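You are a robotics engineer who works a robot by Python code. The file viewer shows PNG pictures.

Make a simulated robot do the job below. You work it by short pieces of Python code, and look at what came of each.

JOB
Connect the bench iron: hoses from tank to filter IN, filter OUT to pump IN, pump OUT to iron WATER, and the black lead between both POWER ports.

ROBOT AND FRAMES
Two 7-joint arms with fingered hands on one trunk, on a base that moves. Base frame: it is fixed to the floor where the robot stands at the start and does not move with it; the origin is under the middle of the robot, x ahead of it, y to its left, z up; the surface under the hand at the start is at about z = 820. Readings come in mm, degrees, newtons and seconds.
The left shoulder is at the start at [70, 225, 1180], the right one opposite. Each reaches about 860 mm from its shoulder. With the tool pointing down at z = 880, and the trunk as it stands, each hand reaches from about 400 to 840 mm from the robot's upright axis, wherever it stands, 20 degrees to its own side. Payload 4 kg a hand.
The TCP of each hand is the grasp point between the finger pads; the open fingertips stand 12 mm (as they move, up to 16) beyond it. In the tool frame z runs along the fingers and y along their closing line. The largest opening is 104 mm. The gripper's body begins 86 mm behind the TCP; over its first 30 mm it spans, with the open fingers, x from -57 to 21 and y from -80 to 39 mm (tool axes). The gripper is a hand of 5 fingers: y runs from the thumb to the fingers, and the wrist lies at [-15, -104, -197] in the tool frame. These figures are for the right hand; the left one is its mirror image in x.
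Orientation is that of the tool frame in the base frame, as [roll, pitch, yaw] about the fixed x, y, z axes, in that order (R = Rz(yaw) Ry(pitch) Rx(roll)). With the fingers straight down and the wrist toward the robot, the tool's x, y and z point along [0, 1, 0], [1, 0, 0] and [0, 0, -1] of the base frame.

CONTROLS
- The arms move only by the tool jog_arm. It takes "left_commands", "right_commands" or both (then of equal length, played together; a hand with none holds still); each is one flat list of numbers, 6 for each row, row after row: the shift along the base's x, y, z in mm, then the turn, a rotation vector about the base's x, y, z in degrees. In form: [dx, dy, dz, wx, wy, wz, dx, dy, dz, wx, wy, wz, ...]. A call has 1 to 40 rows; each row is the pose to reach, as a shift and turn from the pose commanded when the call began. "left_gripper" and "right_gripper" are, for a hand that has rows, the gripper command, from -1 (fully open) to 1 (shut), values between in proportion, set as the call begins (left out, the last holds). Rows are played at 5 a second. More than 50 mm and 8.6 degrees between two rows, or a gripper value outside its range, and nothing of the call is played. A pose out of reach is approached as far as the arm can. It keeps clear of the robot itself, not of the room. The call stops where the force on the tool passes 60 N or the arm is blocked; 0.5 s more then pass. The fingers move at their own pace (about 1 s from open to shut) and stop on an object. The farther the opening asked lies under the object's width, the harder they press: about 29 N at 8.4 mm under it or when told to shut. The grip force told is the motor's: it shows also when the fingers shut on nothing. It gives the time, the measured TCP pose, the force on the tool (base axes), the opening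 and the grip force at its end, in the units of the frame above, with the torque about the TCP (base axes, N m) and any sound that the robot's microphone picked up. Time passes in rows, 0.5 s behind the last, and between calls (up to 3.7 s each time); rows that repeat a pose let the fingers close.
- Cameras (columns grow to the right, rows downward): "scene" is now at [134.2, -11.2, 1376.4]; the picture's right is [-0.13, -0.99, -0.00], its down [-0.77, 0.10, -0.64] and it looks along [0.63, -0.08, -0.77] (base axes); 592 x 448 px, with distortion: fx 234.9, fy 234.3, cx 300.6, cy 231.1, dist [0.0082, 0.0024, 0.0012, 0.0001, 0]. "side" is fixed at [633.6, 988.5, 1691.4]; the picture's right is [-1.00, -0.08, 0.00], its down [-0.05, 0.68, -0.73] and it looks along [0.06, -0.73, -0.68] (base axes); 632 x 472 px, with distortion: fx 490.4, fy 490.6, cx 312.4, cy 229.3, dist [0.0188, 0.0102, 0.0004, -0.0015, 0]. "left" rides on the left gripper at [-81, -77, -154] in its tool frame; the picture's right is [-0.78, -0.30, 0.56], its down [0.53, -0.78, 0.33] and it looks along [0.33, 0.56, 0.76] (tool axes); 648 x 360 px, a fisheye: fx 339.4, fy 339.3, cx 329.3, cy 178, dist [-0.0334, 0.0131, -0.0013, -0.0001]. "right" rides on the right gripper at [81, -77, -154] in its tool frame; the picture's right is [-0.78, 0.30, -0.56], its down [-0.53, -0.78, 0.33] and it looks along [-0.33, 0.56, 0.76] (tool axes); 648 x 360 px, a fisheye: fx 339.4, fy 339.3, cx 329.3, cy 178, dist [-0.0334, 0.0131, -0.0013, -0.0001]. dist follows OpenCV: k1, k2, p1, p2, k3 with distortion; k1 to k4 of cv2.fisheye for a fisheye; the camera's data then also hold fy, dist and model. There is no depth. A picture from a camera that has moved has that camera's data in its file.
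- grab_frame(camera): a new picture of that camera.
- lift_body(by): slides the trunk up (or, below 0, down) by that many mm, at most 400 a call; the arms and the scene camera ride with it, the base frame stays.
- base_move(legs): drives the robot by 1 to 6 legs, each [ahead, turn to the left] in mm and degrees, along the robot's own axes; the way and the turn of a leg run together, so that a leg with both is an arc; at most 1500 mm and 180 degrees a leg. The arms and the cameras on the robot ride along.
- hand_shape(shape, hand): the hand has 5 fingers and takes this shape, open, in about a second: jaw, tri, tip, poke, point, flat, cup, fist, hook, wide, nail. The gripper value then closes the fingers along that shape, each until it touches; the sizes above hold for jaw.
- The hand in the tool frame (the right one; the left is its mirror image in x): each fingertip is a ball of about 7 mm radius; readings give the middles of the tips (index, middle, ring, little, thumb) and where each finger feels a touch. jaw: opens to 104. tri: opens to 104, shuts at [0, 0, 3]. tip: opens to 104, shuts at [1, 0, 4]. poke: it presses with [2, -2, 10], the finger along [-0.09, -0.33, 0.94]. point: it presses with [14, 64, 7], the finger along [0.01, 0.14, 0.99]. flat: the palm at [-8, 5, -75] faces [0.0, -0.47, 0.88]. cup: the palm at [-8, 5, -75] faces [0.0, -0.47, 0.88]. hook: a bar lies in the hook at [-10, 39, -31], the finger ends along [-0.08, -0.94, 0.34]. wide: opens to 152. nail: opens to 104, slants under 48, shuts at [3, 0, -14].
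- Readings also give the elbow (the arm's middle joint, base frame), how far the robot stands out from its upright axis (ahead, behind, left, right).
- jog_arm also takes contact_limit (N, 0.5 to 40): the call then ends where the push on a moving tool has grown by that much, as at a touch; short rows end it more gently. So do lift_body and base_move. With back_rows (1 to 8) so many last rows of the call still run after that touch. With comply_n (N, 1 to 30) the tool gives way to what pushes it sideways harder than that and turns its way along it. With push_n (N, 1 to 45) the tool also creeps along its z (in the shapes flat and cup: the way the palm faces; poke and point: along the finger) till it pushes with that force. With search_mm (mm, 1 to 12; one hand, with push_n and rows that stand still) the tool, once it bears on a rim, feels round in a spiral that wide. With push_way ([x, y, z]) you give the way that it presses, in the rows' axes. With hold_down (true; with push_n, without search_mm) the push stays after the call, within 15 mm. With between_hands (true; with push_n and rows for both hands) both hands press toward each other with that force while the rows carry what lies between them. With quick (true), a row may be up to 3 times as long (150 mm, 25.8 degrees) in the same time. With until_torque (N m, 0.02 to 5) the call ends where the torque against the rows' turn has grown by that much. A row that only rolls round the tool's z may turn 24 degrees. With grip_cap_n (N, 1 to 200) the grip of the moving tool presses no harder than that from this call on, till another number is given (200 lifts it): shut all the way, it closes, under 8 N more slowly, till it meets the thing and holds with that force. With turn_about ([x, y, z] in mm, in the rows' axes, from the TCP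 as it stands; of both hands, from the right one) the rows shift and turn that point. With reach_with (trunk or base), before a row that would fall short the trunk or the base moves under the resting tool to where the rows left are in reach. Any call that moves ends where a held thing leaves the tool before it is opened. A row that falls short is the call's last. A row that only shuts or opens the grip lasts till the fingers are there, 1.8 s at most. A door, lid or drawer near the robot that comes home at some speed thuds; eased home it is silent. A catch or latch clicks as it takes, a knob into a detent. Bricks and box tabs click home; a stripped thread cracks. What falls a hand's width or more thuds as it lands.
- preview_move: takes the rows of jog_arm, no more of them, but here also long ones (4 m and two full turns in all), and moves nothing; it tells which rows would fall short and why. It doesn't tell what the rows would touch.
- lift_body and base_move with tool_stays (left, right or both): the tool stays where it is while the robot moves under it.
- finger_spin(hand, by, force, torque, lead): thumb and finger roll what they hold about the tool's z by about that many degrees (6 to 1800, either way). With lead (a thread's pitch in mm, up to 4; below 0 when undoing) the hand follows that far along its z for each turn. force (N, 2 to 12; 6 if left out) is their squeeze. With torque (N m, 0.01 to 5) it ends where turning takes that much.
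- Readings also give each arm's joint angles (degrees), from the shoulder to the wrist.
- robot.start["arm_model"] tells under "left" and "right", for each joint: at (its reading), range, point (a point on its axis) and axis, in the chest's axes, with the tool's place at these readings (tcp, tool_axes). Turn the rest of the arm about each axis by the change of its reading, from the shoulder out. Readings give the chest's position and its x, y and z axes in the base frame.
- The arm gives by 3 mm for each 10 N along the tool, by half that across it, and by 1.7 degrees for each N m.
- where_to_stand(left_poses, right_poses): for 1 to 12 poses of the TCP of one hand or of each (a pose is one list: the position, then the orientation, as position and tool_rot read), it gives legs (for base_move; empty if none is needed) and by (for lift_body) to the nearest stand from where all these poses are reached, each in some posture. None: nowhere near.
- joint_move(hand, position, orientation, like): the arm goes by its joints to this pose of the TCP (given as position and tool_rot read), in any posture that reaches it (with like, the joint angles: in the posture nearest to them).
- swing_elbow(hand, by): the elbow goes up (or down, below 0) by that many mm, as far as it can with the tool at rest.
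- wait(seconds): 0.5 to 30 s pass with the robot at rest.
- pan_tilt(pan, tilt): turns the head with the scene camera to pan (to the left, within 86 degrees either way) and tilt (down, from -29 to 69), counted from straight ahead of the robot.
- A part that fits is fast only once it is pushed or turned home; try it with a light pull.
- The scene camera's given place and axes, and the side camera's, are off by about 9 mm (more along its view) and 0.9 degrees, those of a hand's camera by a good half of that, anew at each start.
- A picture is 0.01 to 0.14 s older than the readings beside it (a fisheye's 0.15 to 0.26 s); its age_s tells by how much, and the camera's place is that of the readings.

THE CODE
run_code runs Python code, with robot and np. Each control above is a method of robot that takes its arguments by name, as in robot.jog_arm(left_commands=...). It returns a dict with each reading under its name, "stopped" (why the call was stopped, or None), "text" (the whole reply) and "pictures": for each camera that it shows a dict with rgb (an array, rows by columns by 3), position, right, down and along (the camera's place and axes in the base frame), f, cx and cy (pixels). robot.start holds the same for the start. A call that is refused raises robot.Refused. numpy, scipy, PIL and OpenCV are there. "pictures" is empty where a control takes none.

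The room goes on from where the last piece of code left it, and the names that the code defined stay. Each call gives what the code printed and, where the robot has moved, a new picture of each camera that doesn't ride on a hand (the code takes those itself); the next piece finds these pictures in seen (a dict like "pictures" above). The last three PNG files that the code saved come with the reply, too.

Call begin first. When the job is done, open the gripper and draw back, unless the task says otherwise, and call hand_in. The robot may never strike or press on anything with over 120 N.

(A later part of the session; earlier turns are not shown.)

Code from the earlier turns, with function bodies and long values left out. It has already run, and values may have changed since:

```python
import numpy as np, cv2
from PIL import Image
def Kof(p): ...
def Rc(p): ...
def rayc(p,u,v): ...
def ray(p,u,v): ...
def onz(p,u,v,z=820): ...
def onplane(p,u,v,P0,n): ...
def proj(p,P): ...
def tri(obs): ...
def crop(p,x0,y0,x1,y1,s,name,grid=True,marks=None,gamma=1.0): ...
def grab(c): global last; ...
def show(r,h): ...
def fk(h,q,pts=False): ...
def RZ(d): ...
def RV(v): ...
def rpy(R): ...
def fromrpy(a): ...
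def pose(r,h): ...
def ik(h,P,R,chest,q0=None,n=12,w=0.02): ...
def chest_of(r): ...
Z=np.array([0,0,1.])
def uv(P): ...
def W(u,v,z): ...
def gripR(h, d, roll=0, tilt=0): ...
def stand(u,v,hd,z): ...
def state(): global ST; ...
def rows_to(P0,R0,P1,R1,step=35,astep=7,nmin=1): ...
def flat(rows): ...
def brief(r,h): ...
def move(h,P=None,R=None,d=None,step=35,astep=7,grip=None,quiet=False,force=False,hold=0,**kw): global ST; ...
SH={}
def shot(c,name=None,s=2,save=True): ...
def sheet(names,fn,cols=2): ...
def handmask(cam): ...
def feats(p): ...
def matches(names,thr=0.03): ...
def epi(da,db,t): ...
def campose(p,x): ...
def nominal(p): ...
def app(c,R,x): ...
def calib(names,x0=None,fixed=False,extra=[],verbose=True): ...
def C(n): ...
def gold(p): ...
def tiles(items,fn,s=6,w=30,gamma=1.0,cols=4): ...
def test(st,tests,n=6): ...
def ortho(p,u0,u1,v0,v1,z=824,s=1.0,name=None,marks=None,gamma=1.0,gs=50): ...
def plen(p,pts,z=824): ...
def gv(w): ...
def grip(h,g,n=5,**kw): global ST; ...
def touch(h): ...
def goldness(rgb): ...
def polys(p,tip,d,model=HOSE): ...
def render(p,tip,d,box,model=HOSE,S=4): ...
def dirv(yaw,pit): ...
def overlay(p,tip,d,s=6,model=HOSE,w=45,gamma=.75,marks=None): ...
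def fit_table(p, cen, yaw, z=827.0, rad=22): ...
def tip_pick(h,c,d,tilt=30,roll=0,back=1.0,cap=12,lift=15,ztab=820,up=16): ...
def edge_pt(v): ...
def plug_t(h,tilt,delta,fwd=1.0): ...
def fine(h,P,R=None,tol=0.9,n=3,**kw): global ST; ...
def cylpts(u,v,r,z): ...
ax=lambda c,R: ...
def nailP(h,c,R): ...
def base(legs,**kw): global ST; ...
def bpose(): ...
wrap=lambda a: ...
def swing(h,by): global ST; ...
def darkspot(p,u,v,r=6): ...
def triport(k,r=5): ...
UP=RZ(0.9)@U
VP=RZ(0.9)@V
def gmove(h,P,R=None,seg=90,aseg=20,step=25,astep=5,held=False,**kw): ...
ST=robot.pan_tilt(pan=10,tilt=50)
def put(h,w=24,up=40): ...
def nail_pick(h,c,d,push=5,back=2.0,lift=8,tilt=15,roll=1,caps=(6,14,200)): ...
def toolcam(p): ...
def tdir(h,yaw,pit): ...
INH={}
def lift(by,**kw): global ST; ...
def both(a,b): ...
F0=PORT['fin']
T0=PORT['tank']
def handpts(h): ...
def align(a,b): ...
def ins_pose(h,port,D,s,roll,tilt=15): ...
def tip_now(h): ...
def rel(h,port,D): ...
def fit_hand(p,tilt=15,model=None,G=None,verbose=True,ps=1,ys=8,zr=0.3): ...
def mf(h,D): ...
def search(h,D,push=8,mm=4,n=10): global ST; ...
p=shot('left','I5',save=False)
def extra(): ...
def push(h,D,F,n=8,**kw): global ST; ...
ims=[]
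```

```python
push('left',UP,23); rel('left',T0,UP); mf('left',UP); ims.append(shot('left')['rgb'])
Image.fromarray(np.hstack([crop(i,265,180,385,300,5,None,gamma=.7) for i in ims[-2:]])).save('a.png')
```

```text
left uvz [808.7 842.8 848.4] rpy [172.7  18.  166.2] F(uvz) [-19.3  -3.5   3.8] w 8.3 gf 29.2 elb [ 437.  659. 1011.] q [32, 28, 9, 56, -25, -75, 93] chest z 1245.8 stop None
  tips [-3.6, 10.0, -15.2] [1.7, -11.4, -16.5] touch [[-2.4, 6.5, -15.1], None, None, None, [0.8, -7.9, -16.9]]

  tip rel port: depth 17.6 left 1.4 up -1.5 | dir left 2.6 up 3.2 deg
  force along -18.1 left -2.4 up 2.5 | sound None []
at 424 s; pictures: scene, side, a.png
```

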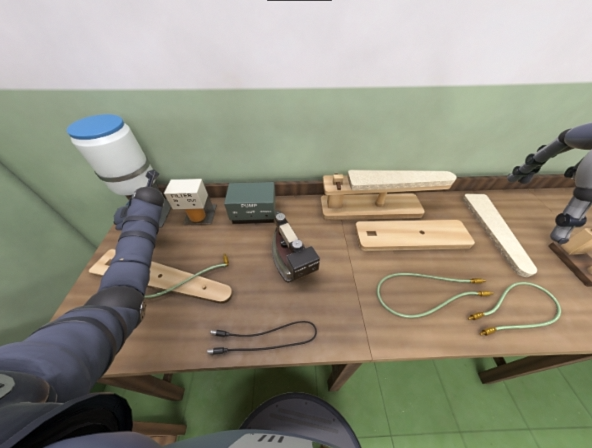

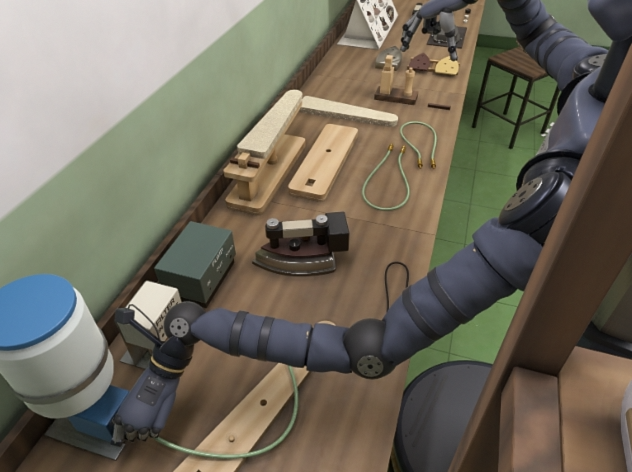

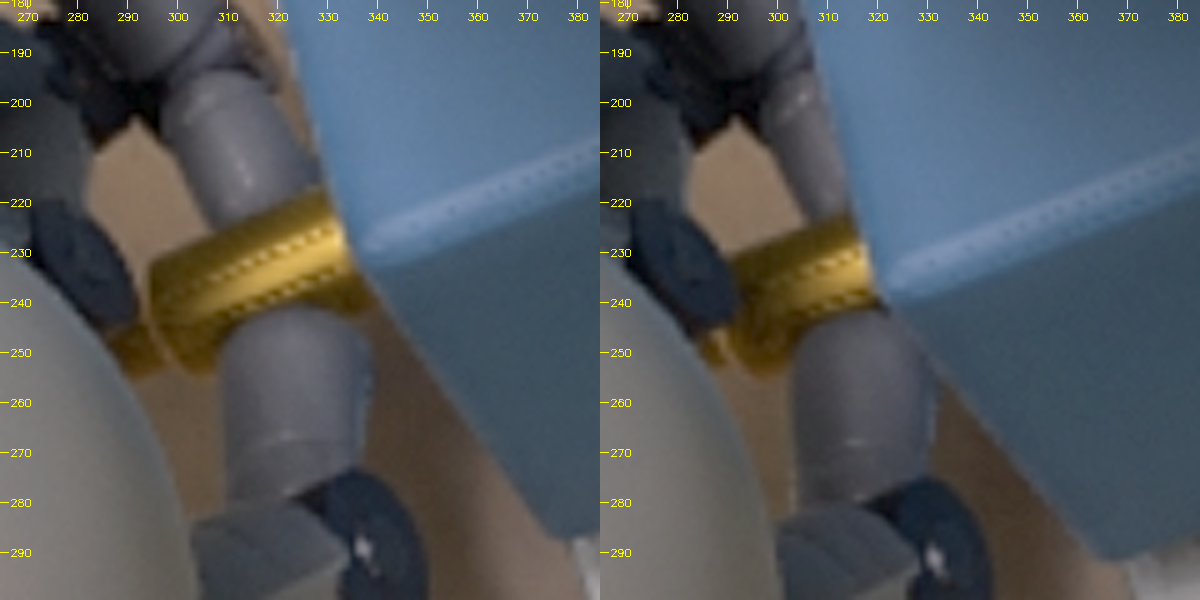

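```python
pA=shot('left','I6',save=False)
push('left',UP,1,n=10); rel('left',T0,UP); mf('left',UP)
pB=shot('left','I7',save=False)
Image.fromarray(np.hstack([overlay(C(n),T0+13.5*UP,UP,s=7,w=35,gamma=.6) for n in ['I5','I6','I7']])).save('a.png')
```

```text
left uvz [810.4 843.1 848.8] rpy [172.8  18.  165.9] F(uvz) [-2.2 -0.   3.2] w 7.9 gf 29.2 elb [ 435.  659. 1007.] q [32, 28, 9, 57, -25, -75, 93] chest z 1244.4 stop None
  tips [-3.6, 10.0, -15.2] [-0.9, -12.1, -17.4] touch [[-4.5, 6.5, -13.8], None, None, None, [-1.1, -8.1, -15.9]]

  tip rel port: depth 19.2 left 1.6 up -1.1 | dir left 2.2 up 3.2 deg
  force along -3.4 left 0.4 up 2.7 | sound None []
at 427 s; pictures: scene, side, a.png
```

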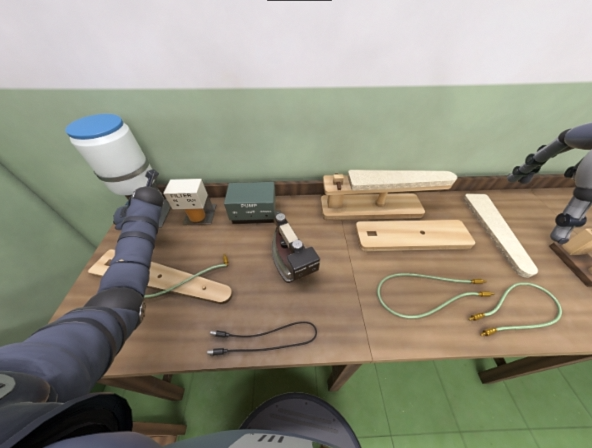

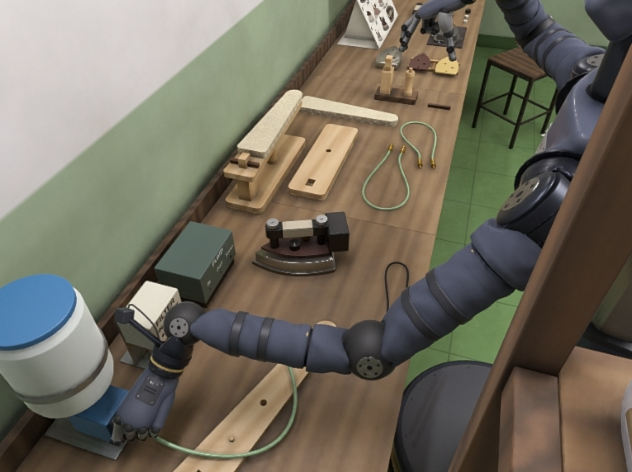

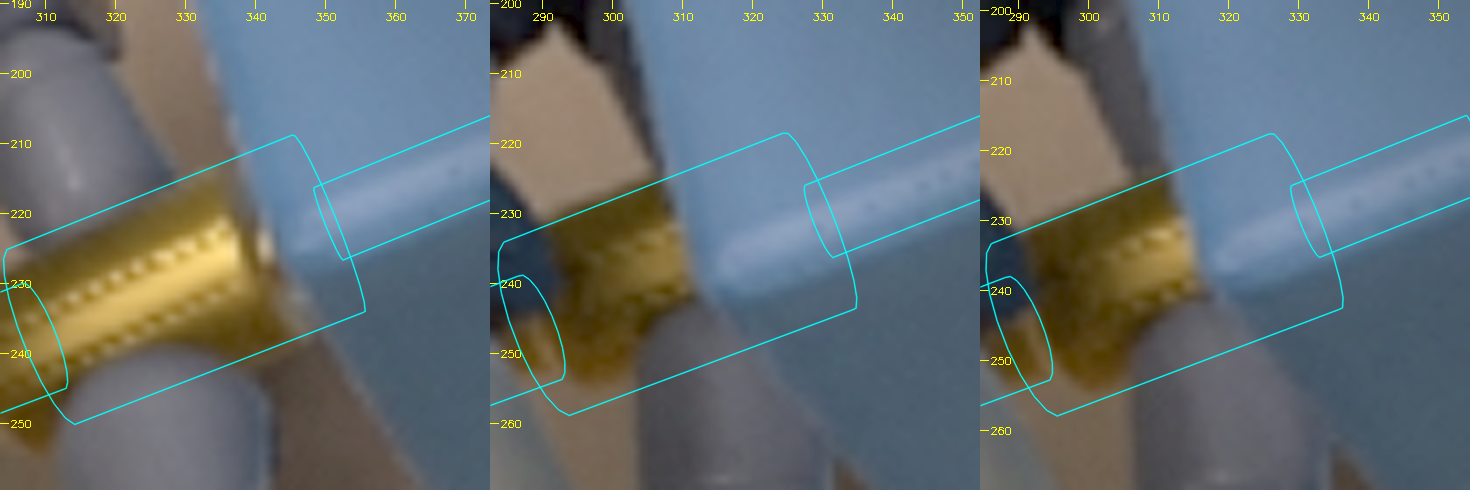

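```python
print([(k,v) for k,v in SH['I6']['st'].items() if not k.startswith(('left_','right_'))])
_state=state
def state():
    global ST
    ST=robot.wait(seconds=0.5)
    for l in ST['text'].split('\n'):
        if any(w in l.lower() for w in ('sound','click','thud','heard')): print('  >>',l)
    return ST
move('left',d=-UP*5-0.5*Z,step=1,contact_limit=7,hold=2); rel('left',T0,UP); mf('left',UP); extra()
pB=shot('left','I8',save=False); mf('left',UP)
Image.fromarray(np.hstack([overlay(C(n),T0+13.5*UP,UP,s=7,w=35,gamma=.6) for n in ['I7','I8']])).save('a.png')
```

```text
[('stopped', None), ('clock', 424.2), ('trunk travel left (down, up)', [-741.0, 199.0]), ('robot x, y, heading', [197.2, 300.9, -27.1]), ('stands out', [580.0, 270.0, 690.0, 582.0]), ('chest position', [198.1, 299.6, 1245.5]), ('chest axes', [[0.8899, -0.4561, 0.0022], [0.4561, 0.8899, 0.0011], [-0.0025, 0.0, 1.0]]), ('head pan, tilt', [10.0, 50.0]), ('heard', 'snap')]
left uvz [810.6 843.8 850.5] rpy [172.8  18.  165.9] F(uvz) [1.9 0.3 0.7] w 7.0 gf 28.7 elb [ 439.  663. 1006.] q [32, 28, 9, 58, -25, -75, 93] chest z 1245.5 stop stopped in row 7 (left hand): the force on the tool changed by as much as was asked; the commanded pose now lies on the row's line, as far along as the tool got
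  tip rel port: depth 19.5 left 2.3 up 0.6 | dir left 2.2 up 3.2 deg
  force along 1.9 left 0.3 up 0.7 | sound None []
stopped in row 7 (left hand): the force on the tool changed by as much as was asked; the commanded pose now lies on the row's line, as far along as the tool got
  force along 2.7 left 0.4 up 0.4 | sound None []
at 429 s; pictures: scene, side, a.png
```

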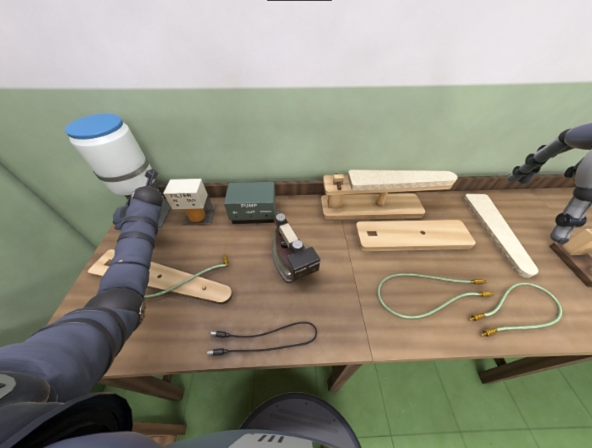

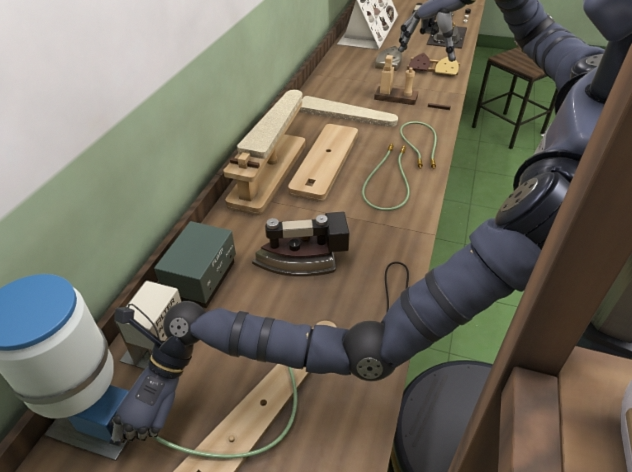

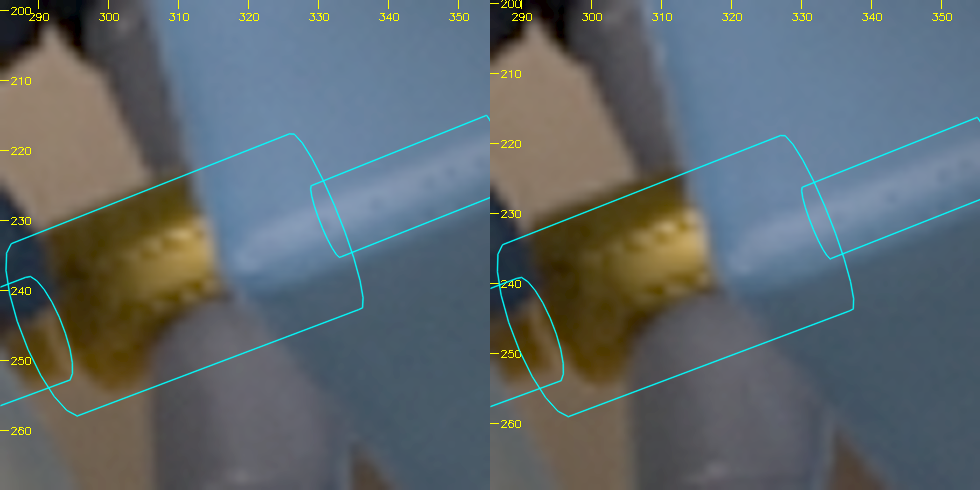

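```python
class RW:
    def __init__(s,r): s._r=r
    def __getattr__(s,n):
        f=getattr(s._r,n)
        if not callable(f): return f
        def g(*a,**k):
            r=f(*a,**k)
            if isinstance(r,dict) and r.get('heard'): print('  >> HEARD',r['heard'],'at',r.get('clock')); HEARD.append((r.get('clock'),r['heard']))
            return r
        return g
HEARD=[]
R0BOT=robot if not isinstance(robot,RW) else robot._r
rb=RW(R0BOT)
robot=rb
def state():
    global ST
    ST=robot.wait(seconds=0.5); return ST
move('left',d=-UP*3,step=1,contact_limit=3,hold=2); rel('left',T0,UP); state(); mf('left',UP)
move('left',d=UP*1.0,step=1,hold=1); mf('left',UP)
grip('left',gv(26),n=5)
move('left',d=-UP*12+Z*14,step=4,contact_limit=6)
move('left',d=-UP*50+Z*35,step=12)
p=shot('left','I9',save=False)
Image.fromarray(overlay(C(p),T0+13.5*UP,UP,s=8,w=50,gamma=.7)).save('a.png')
```

```text
left uvz [810.2 843.9 850.8] rpy [172.9  18.  165.9] F(uvz) [ 3.4  0.7 -1.2] w 7.1 gf 28.9 elb [ 434.  661. 1006.] q [32, 28, 9, 58, -25, -75, 93] chest z 1245.5 stop stopped in row 6 (left hand): the force on the tool changed by as much as was asked; the commanded pose now lies on the row's line, as far along as the tool got
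  tip rel port: depth 19.1 left 2.4 up 0.9 | dir left 2.2 up 3.2 deg
  force along 2.8 left 0.4 up -1.0 | sound None []
left uvz [810.6 844.1 850.7] rpy [172.9  18.1 165.9] F(uvz) [1.1 0.7 1.2] w 7.1 gf 29.1 elb [ 436.  662. 1009.] q [32, 28, 9, 58, -25, -75, 93] chest z 1245.6 stop None
  force along 1.1 left 0.7 up 1.2 | sound None []
left uvz [808.9 843.5 851.6] rpy [172.7  18.2 165.8] F(uvz) [-0.6 -0.2  1.3] w 26.2 gf 0.1 elb [ 434.  659. 1012.] q [32, 28, 9, 58, -25, -75, 93] chest z 1246.3 stop None
  tips [[-2.3, 20.3, -14.4], [8.5, -4.5, -47.4]] [-2.5, -21.2, -15.1] touch [None, [7.6, 3.0, -25.5], None, None, None]
left uvz [796.  841.1 863.4] rpy [172.9  18.2 165.8] F(uvz) [ 0.2 -0.4  0.2] w 26.7 gf 0.1 elb [422. 663. 999.] q [29, 28, 10, 65, -24, -79, 91] chest z 1246.3 stop None
left uvz [749.9 843.2 898.2] rpy [172.8  18.2 165.8] F(uvz) [ 0.1 -1.  -0.3] w 26.7 gf 0.0 elb [380. 680. 980.] q [19, 28, 15, 83, -21, -88, 86] chest z 1246.3 stop None
  off by 4.9
at 438 s; pictures: scene, side, a.png
```

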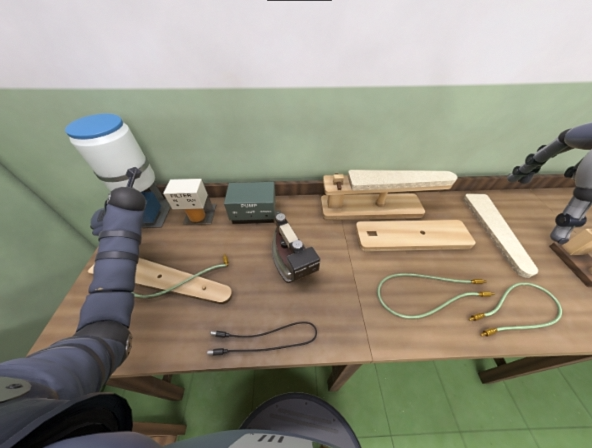

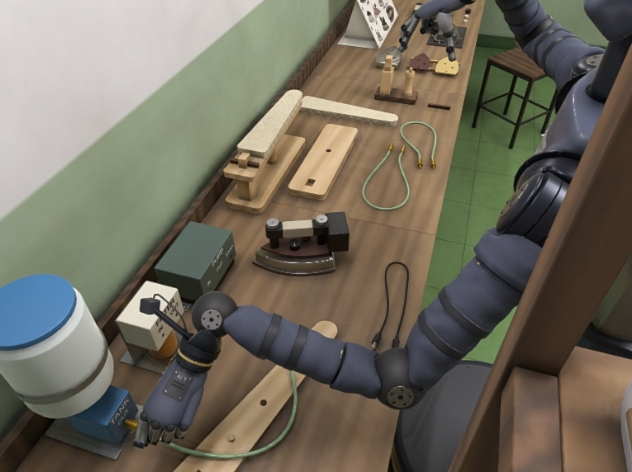

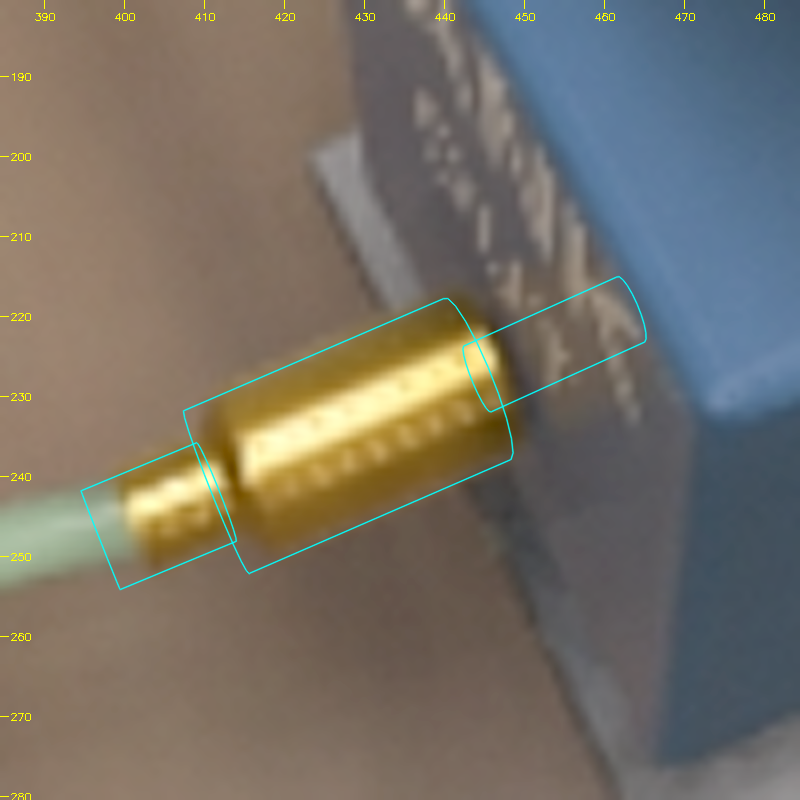

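```python
X=onz(seen['scene'],226,260,827); print(uv(X))
gmove('left',W(700,720,930),gripR('left',dirv(0,0),0,15),grip=gv(24))
gmove('left',W(660,600,890),gripR('left',dirv(0,0),0,15))
p=shot('left','G8'); ortho(C(p),600,760,480,680,z=827,s=4,gs=10,name='b.png')
```

```text
[662.3 539.4 827. ]
left uvz [698.7 718.8 931.2] rpy [179.9  14.8 165.5] F(uvz) [-0.3  0.2 -0.6] w 25.1 gf 0.1 elb [366. 640. 958.] q [17, 21, 11, 104, -22, -109, 83] chest z 1246.0 stop None
left uvz [659.4 599.7 891.7] rpy [179.9  15.2 165.1] F(uvz) [0.5 0.4 0. ] w 25.1 gf 0.1 elb [328. 568. 930.] q [12, 7, 0, 110, -35, -112, 90] chest z 1246.7 stop None
at 442 s; pictures: scene, side, G8.png, b.png
```

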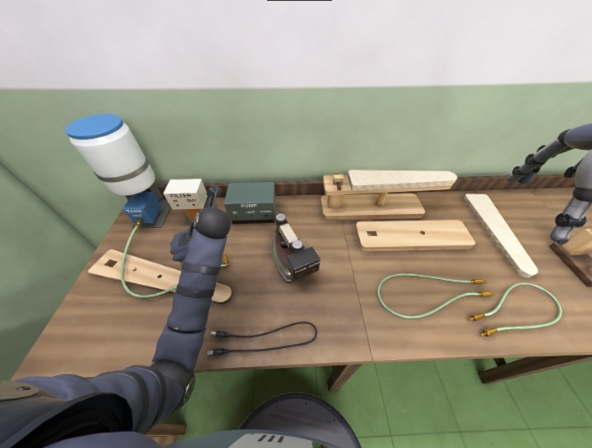

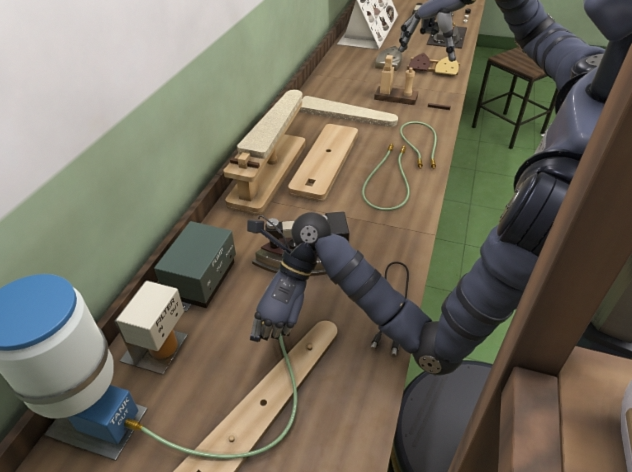

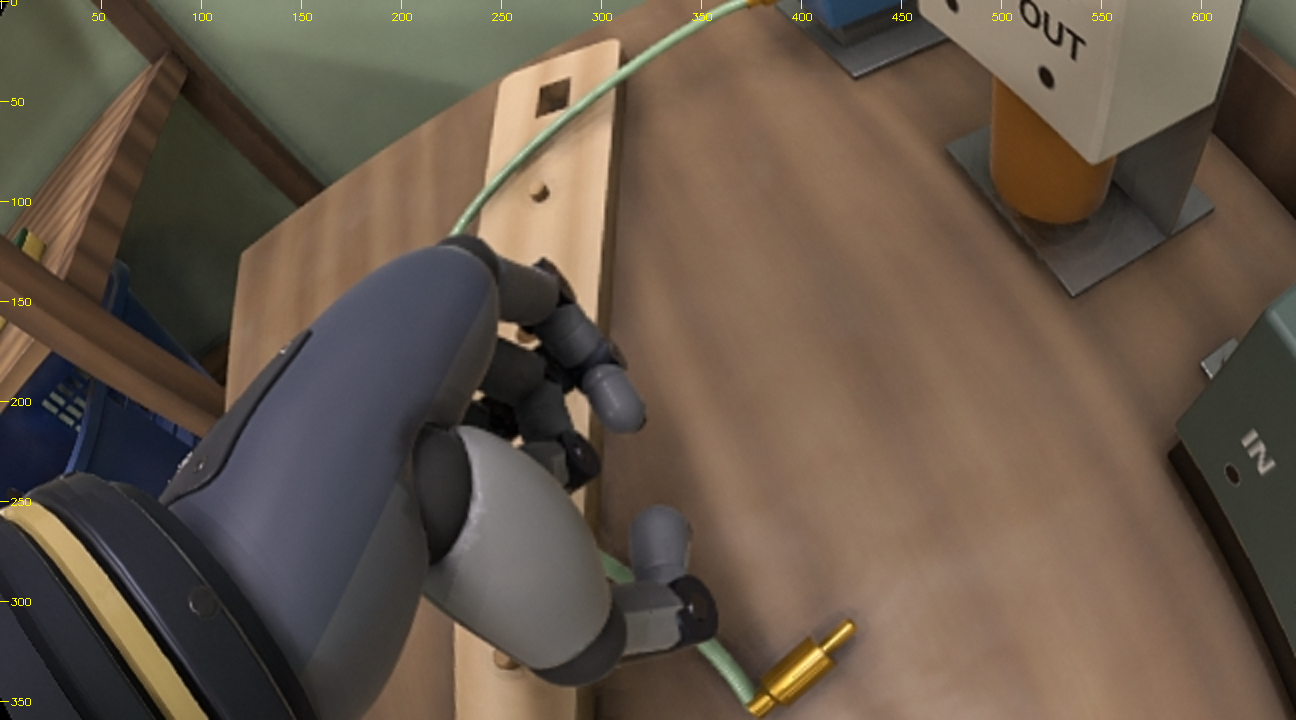

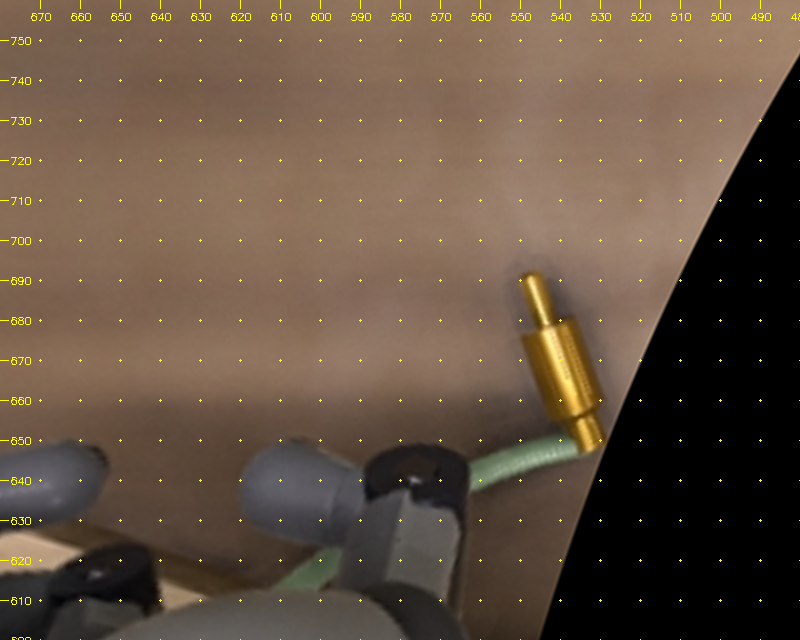

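```python
lift(90,tool_stays='left'); brief(ST,'left')
gmove('left',W(655,548,868),gripR('left',dirv(18,0),0,15))
p=shot('left','G8',save=False); cb,db,i1=fit_table(C('G8'),(668,539),18); Image.fromarray(i1).save('b.png')
```

```text
chest z 1334.3 stop None w 25.1 102.0
left uvz [660.4 597.7 889.4] rpy [-180.    15.2  165.1] F(uvz) [-0.4  0.6  0.5] w 25.1 gf 0.0 elb [ 295.  563. 1011.] q [6, 6, 0, 100, -34, -98, 99] chest z 1334.3 stop None
left uvz [652.9 550.  870.2] rpy [ 179.9   15.1 -176.8] F(uvz) [ 0.8 -0.1 -0.2] w 25.2 gf 0.1 elb [ 322.  512. 1016.] q [13, -2, -3, 87, -41, -107, 118] chest z 1336.1 stop None
plug centre [667.6 539.6 827. ] yaw 19.4
at 446 s; pictures: scene, side, b.png
```

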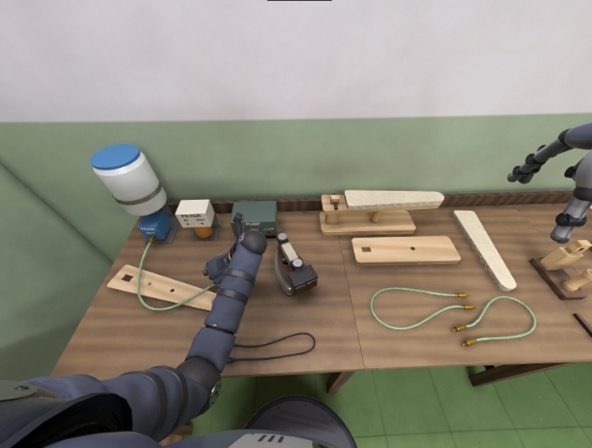

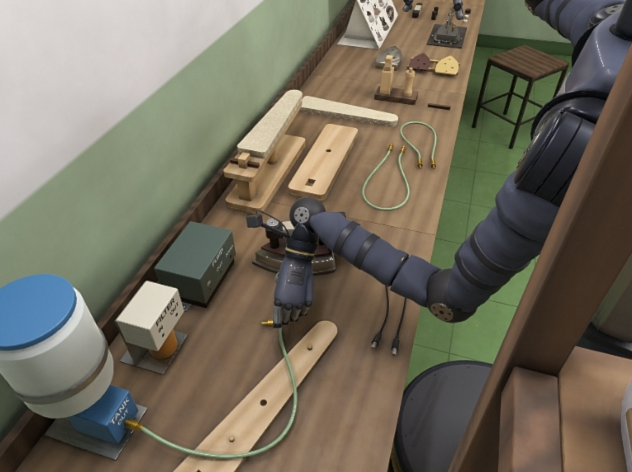

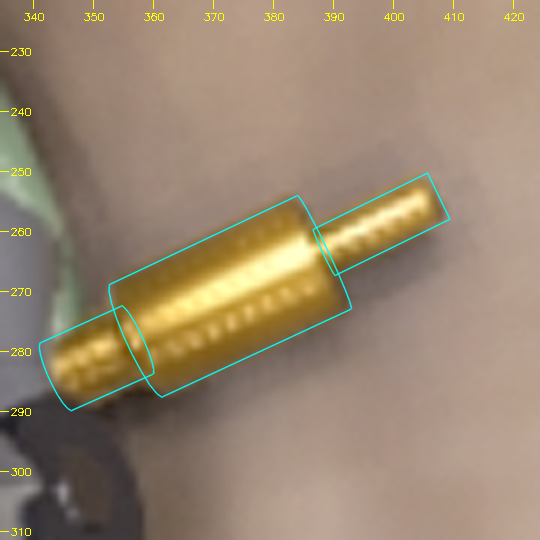

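```python
HOSE=[(0,14,2.9),(14,36.2,7.0),(36.2,45,4.3)]
ok=nail_pick('left',cb,db,back=3.5); print(ok)
if ok: fit_hand(SH['G7'])
```

```text
left uvz [667.3 539.3 826.4] rpy [ 179.1   15.  -175.1] F(uvz) [-0.   1.3  0.2] w 25.2 gf 0.0 elb [ 346.  512. 1026.] q [17, -1, -5, 74, -38, -103, 128] chest z 1335.7 stop None
  fine 2 err [0.3 1.1 0.4]
left uvz [664.7 540.9 814.4] rpy [ 179.3   15.  -175. ] F(uvz) [0.3 0.3 2.7] w 24.7 gf 0.1 elb [ 343.  512. 1021.] q [17, -1, -5, 72, -38, -101, 129] chest z 1335.7 stop stopped in row 6 (left hand): the force on the tool changed by as much as was asked; the commanded pose now lies on the row's line, as far along as the tool got
  tips [-1.9, 19.4, -13.7] [-1.8, -20.2, -15.5] touch [None, None, None, None, [2.8, -21.5, -6.8]]
  ball centres at [664.  539.7 829.1]
left uvz [665.6 539.  813. ] rpy [ 179.3   15.  -175. ] F(uvz) [-0.8  0.4  5.5] w 9.9 gf 6.1 elb [ 348.  510. 1025.] q [17, -1, -5, 71, -38, -101, 129] chest z 1334.7 stop None
  tips [[-4.0, 11.1, -14.3], [9.6, -1.9, -57.8]] [-3.0, -14.1, -15.9] touch [[-2.6, 7.8, -13.1], None, None, None, [-2.9, -9.6, -12.8]]
left uvz [665.7 539.1 812.5] rpy [ 179.2   14.9 -175. ] F(uvz) [-1.2 -1.   5.9] w 9.8 gf 14.3 elb [ 348.  510. 1027.] q [17, -1, -5, 71, -38, -101, 129] chest z 1334.7 stop None
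  tips [[-4.0, 11.1, -14.3], [9.6, -1.9, -57.8]] [-3.0, -13.4, -16.0] touch [[-3.6, 8.5, -13.0], None, None, None, [-1.4, -9.5, -15.7]]
left uvz [665.8 539.2 812.5] rpy [ 179.2   14.9 -175. ] F(uvz) [ 0.8 -0.1  6. ] w 8.4 gf 28.9 elb [ 348.  510. 1027.] q [17, -1, -5, 71, -38, -101, 129] chest z 1334.7 stop None
  tips [[-3.3, 9.5, -13.8], [9.6, -1.9, -57.8]] [-3.5, -11.8, -16.1] touch [[-2.3, 7.8, -14.4], None, None, None, [-2.7, -7.7, -15.3]]
left uvz [666.5 541.4 816.9] rpy [ 179.    14.7 -175.1] F(uvz) [ 0.8  0.3 -0.2] w 7.7 gf 29.3 elb [ 344.  512. 1026.] q [17, -1, -5, 72, -38, -102, 128] chest z 1335.7 stop None
  off by 4.2
  tips [-3.3, 9.5, -13.8] [-1.5, -12.6, -16.7] touch [[-2.0, 6.8, -14.8], None, None, None, [-1.6, -8.2, -15.8]]
True
  in hand: centre [ -5.4  -1.6 -14.3] rel pinch [-3.  -0.1  1. ] yaw -1.7 pitch 15.2 tip [-29.6  -2.3  -7.7] gf 29.2
at 458 s; pictures: scene, side, a.png
```

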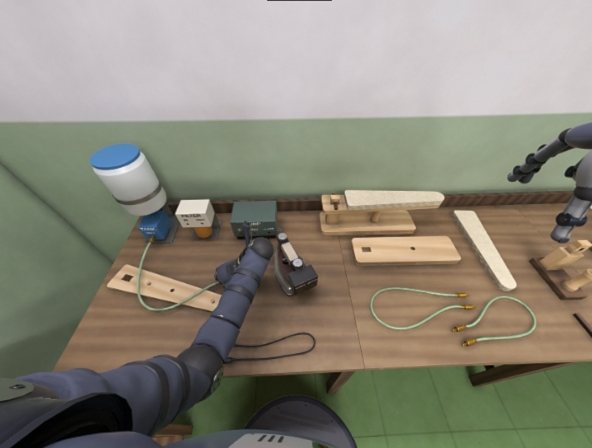

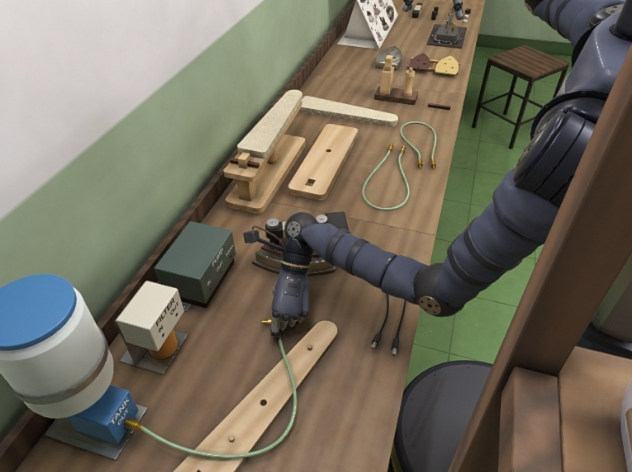

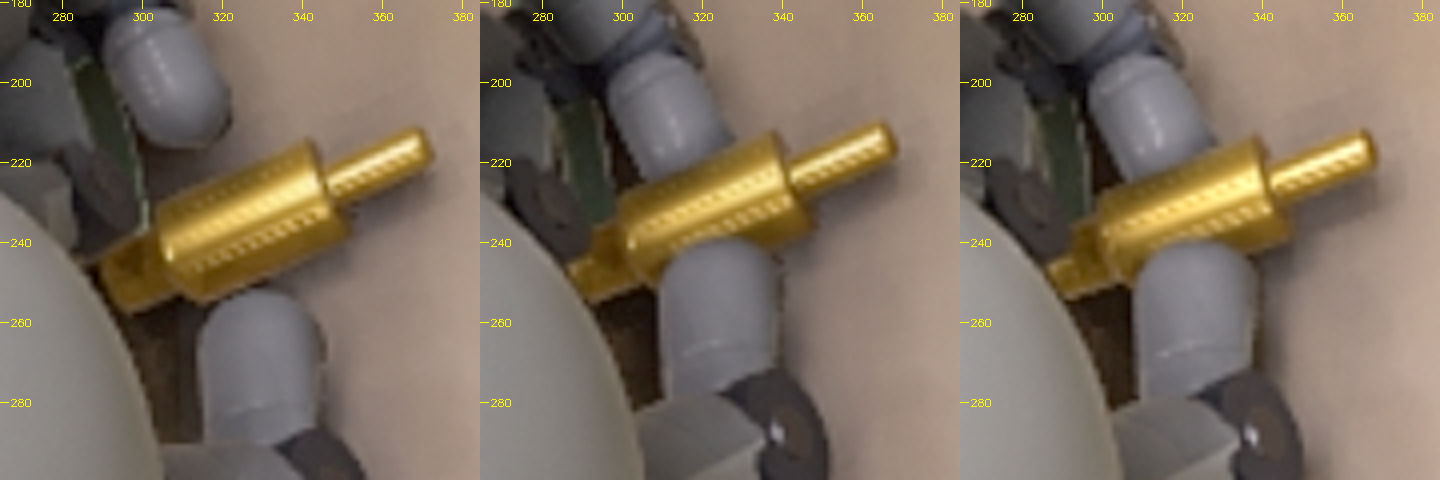

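```python
def approach(h,port,D,roll,s=60,tilt=15,model=None,fit=None):
    fit=fit or (lambda p:fit_hand(p,tilt=tilt))
    P,R=ins_pose(h,port,D,s,roll,tilt); gmove(h,P,R,step=15,held=True,seg=70)
    p=shot(h,'I1',save=False); ims=[fit(p)]; rel(h,port,D)
    x0=250 if h=='left' else 100
    crop(p,x0,80,x0+300,340,4,'b.png',marks=proj(C(p),[port]),gamma=.7)
    P,R=ins_pose(h,port,D,10,roll,tilt); move(h,P,R,step=8,contact_limit=5); fine(h,P,R)
    p=shot(h,'I2',save=False); ims.append(fit(p)); rel(h,port,D)
    Image.fromarray(np.hstack(ims)).save('a.png')
move('left',d=[0,0,40],step=8)
gmove('left',W(700,620,920),gripR('left',dirv(5,0),5,15),step=15,held=True)
approach('left',F0,UP,5)
```

```text
left uvz [667.  540.3 858.8] rpy [ 179.1   14.7 -175.1] F(uvz) [-0.1  0.1  0.5] w 7.7 gf 28.8 elb [ 350.  510. 1028.] q [17, -1, -5, 80, -39, -108, 123] chest z 1335.7 stop None
left uvz [699.  619.6 921.4] rpy [175.   15.1 169.2] F(uvz) [-0.5 -0.5 -0.5] w 7.7 gf 28.8 elb [ 354.  583. 1028.] q [16, 11, -5, 92, -34, -106, 104] chest z 1335.3 stop None
left uvz [733.9 698.  909. ] rpy [174.9  15.3 166.3] F(uvz) [ 0.9  0.1 -0.8] w 7.7 gf 29.2 elb [ 370.  620. 1041.] q [17, 18, 1, 84, -27, -95, 100] chest z 1335.2 stop None
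  in hand: centre [ -5.6  -1.2 -14.2] rel pinch [-3.2  0.4  1. ] yaw -4.5 pitch 15.2 tip [-29.7  -3.1  -7.6] gf 29.4
  tip rel port: depth -58.6 left 0.9 up -1.8 | dir left -2.9 up -0.2 deg
left uvz [779.8 694.1 911.6] rpy [174.8  15.5 169.3] F(uvz) [ 0.3 -0.   0.3] w 7.7 gf 29.0 elb [ 415.  603. 1067.] q [28, 17, 0, 70, -29, -92, 103] chest z 1335.2 stop None
  fine 2 err [1.5 1.2 0.6]
  in hand: centre [ -5.5  -1.1 -14.2] rel pinch [-3.1  0.4  1.1] yaw -4.5 pitch 15.2 tip [-29.6  -3.   -7.6] gf 28.8
  tip rel port: depth -8.5 left 0.8 up 0.5 | dir left -0.1 up -0.1 deg
at 471 s; pictures: scene, side, b.png, a.png
```

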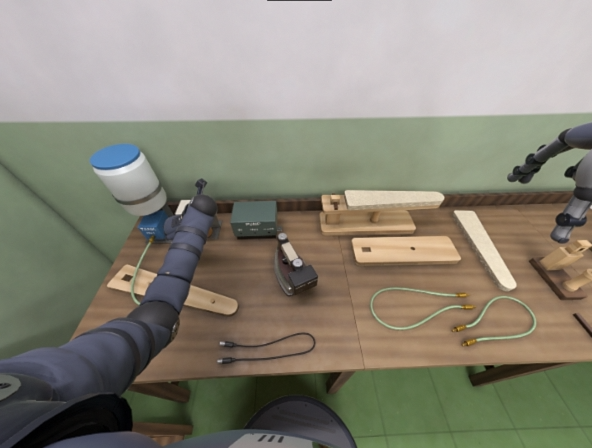

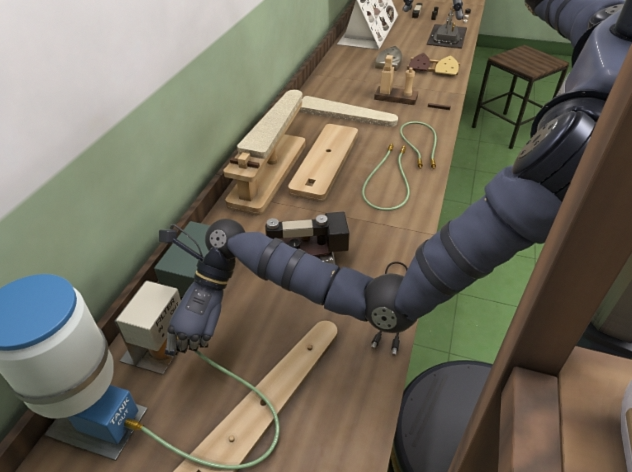

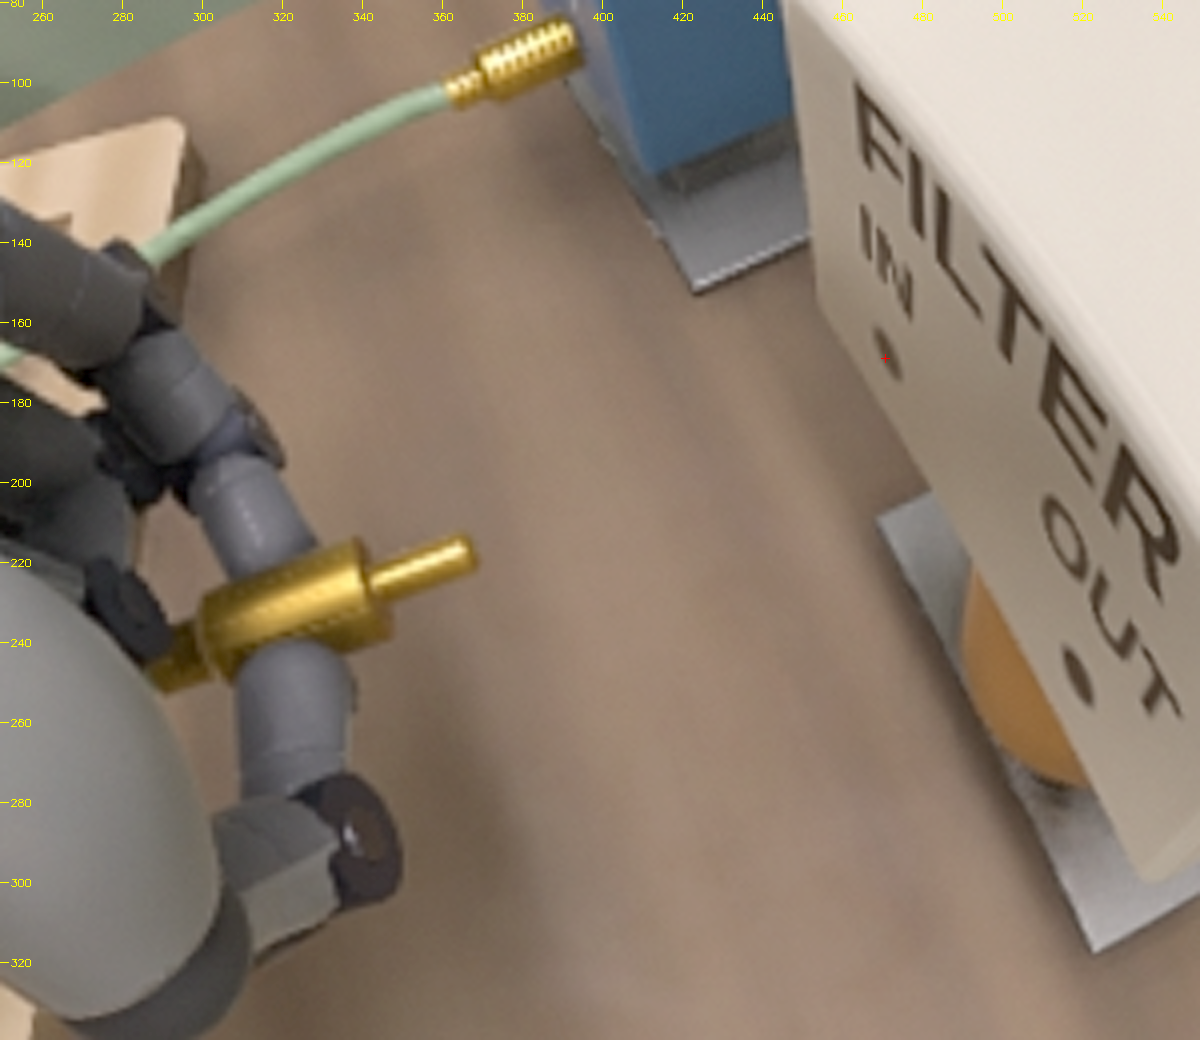

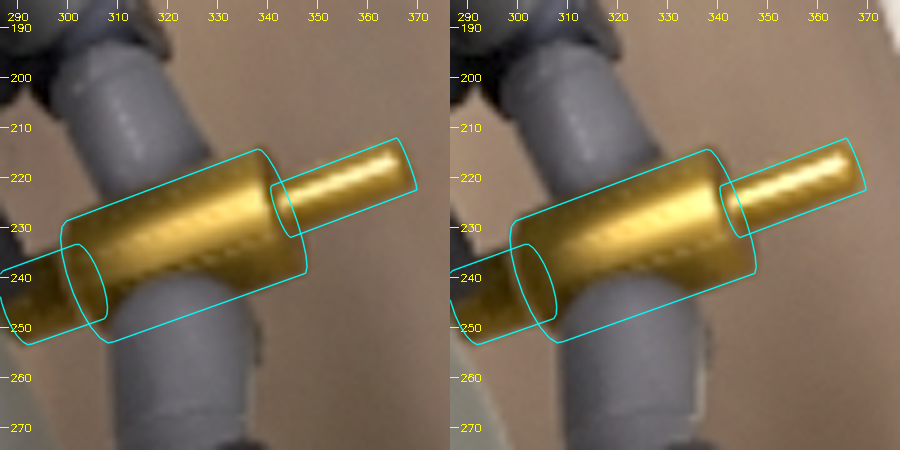

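```python
def engage(h,port,D,up=-0.8,push_f=8,mm=4):
    L=np.cross(Z,D)
    for k in range(3):
        e=rel(h,port,D); tgt=-4
        d=(tgt-e[0])*D-e[1]*L-(e[2]-up)*Z
        if k and np.hypot(e[1],e[2]-up)<0.8: break
        move(h,d=d*(1 if k==0 else .8),step=3,hold=1,quiet=True)
    e=rel(h,port,D)
    move(h,d=D*(9-e[0])-0.6*(e[1]*L+(e[2]-up)*Z),step=1.5,contact_limit=3); e=rel(h,port,D); mf(h,D)
    if e[0]<4.5:
        search(h,D,push_f,mm); e=rel(h,port,D); mf(h,D)
    p=shot(h,'I5',save=False)
    Image.fromarray(overlay(C(p),port+15*D,D,s=8,w=45,gamma=.6)).save('a.png')
    return e
engage('left',F0,UP)
```

```text
tip rel port: depth -8.5 left 0.8 up 0.5 | dir left -0.1 up -0.1 deg
  tip rel port: depth -2.9 left 0.0 up 0.1 | dir left -0.1 up -0.1 deg
  tip rel port: depth -4.6 left -0.4 up -1.6 | dir left -0.1 up -0.1 deg
  tip rel port: depth -3.5 left 1.2 up -0.3 | dir left -0.1 up -0.1 deg
left uvz [796.8 698.4 910. ] rpy [174.8  15.6 169.2] F(uvz) [-1.2  0.8 -0.2] w 7.6 gf 28.9 elb [ 434.  599. 1074.] q [31, 17, -1, 64, -29, -89, 104] chest z 1335.2 stop stopped in row 9 (left hand): the force on the tool changed by as much as was asked; the commanded pose now lies on the row's line, as far along as the tool got
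  tip rel port: depth 4.5 left 1.8 up -0.9 | dir left -0.1 up -0.0 deg
  force along -1.2 left 0.8 up -0.2 | sound None []
at 476 s; pictures: scene, side, a.png
```

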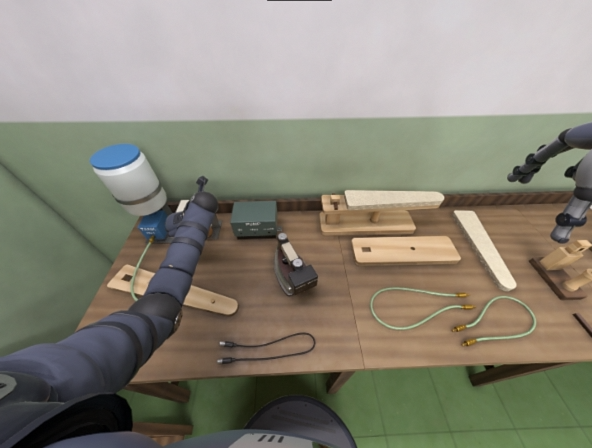

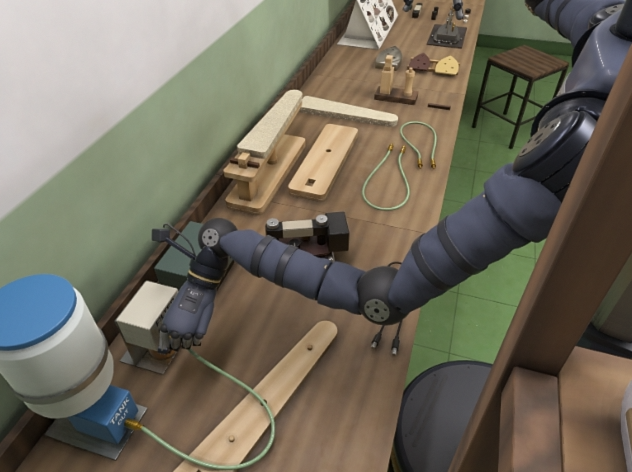

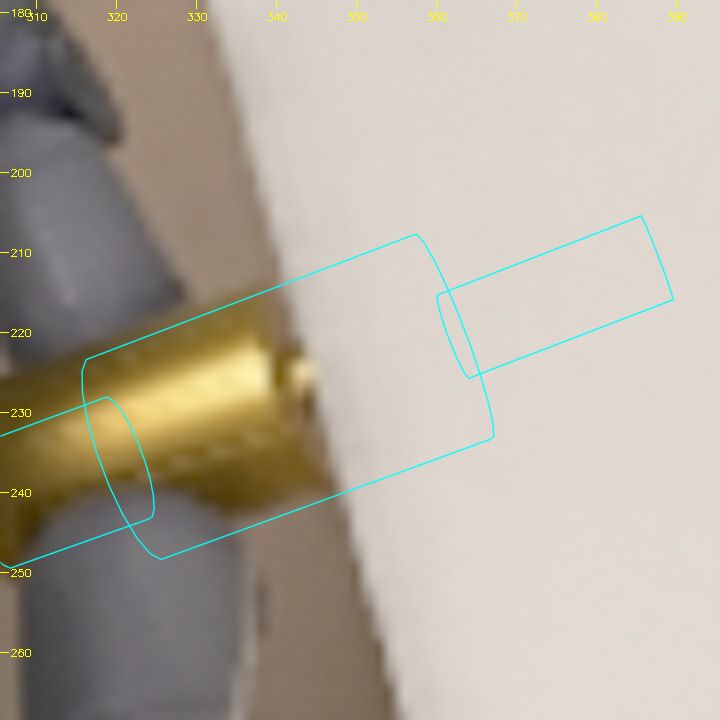

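```python
def drive_home(h,port,D,forces=(14,19,23,23,25),dmin=6.5):
    n0=len(HEARD)
    push(h,D,8,n=8); e=rel(h,port,D)
    if e[0]<dmin: print('not in'); return False
    for F in forces:
        push(h,D,F,n=6); e=rel(h,port,D)
        if len(HEARD)>n0 or ST[h+'_gripper_width']<3 or e[0]>22: break
    state()
    return len(HEARD)>n0
ok=drive_home('left',F0,UP); print(ok)
push('left',UP,1,n=8); mf('left',UP)
p=shot('left','I5',save=False); Image.fromarray(overlay(C(p),F0+15*UP,UP,s=8,w=45,gamma=.6)).save('a.png')
```

```text
left uvz [801.2 697.9 909.6] rpy [174.8  15.4 169.3] F(uvz) [-6.   1.6 -0.9] w 7.7 gf 28.9 elb [ 439.  596. 1079.] q [32, 17, -1, 62, -30, -89, 104] chest z 1335.1 stop None
  tips [-3.3, 9.5, -13.8] [-1.5, -13.0, -16.0] touch [[-4.0, 6.6, -13.9], None, None, None, [-2.9, -7.3, -16.1]]

  tip rel port: depth 8.9 left 1.3 up -1.4 | dir left 0.0 up -0.2 deg
left uvz [804.6 698.6 910. ] rpy [174.9  15.5 169.6] F(uvz) [-12.4  -0.3   0.8] w 7.8 gf 29.1 elb [ 442.  598. 1082.] q [33, 16, -1, 60, -30, -88, 104] chest z 1335.9 stop None
  tips [-3.3, 9.5, -13.8] [-0.6, -11.9, -16.6] touch [[-4.8, 6.9, -13.9], None, None, None, [-1.0, -8.1, -15.9]]

  tip rel port: depth 12.4 left 2.1 up -0.9 | dir left 0.3 up -0.1 deg
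left uvz [808.9 698.2 911.3] rpy [174.9  15.5 169.7] F(uvz) [-17.3  -0.3   0.1] w 7.6 gf 29.0 elb [ 447.  593. 1083.] q [34, 16, -1, 58, -30, -87, 105] chest z 1336.5 stop None
  tips [-3.3, 9.5, -13.8] [0.3, -11.9, -17.1] touch [[-2.8, 6.4, -14.3], None, None, None, [-0.7, -7.6, -16.3]]
heard: snap
  tip rel port: depth 16.7 left 1.7 up 0.4 | dir left 0.4 up -0.1 deg
left uvz [812.9 697.  910.1] rpy [174.8  15.6 169.8] F(uvz) [-19.5  -1.4   0.9] w 7.7 gf 29.6 elb [ 451.  592. 1092.] q [36, 16, -1, 56, -30, -87, 105] chest z 1336.0 stop None
  tips [-3.7, 11.2, -13.5] [2.4, -10.8, -16.7] touch [[-3.1, 6.8, -14.3], None, None, None, [2.5, -6.0, -17.2]]

  tip rel port: depth 20.6 left 0.5 up -0.8 | dir left 0.5 up -0.0 deg
left uvz [814.5 697.5 910.1] rpy [174.8  15.6 169.8] F(uvz) [-22.1  -2.5   0.7] w 7.7 gf 29.3 elb [ 450.  590. 1092.] q [36, 16, -1, 55, -30, -86, 105] chest z 1336.0 stop None
  tips [-3.7, 11.2, -13.5] [3.3, -10.7, -17.8] touch [[-3.8, 6.8, -12.1], None, None, None, [2.1, -7.7, -17.0]]

  tip rel port: depth 22.2 left 1.0 up -0.8 | dir left 0.5 up -0.0 deg
False
left uvz [813.2 697.6 910.4] rpy [174.9  15.6 169.5] F(uvz) [-1.7  0.6 -0.5] w 7.5 gf 29.3 elb [ 447.  590. 1085.] q [34, 16, -1, 58, -30, -87, 104] chest z 1335.6 stop None
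  tips [-3.1, 11.2, -13.3] [1.0, -11.3, -16.4] touch [[-2.9, 7.4, -14.1], None, None, None, [0.0, -7.3, -16.3]]

  force along -6.9 left 0.7 up 0.1 | sound None []
at 486 s; pictures: scene, side, a.png
```

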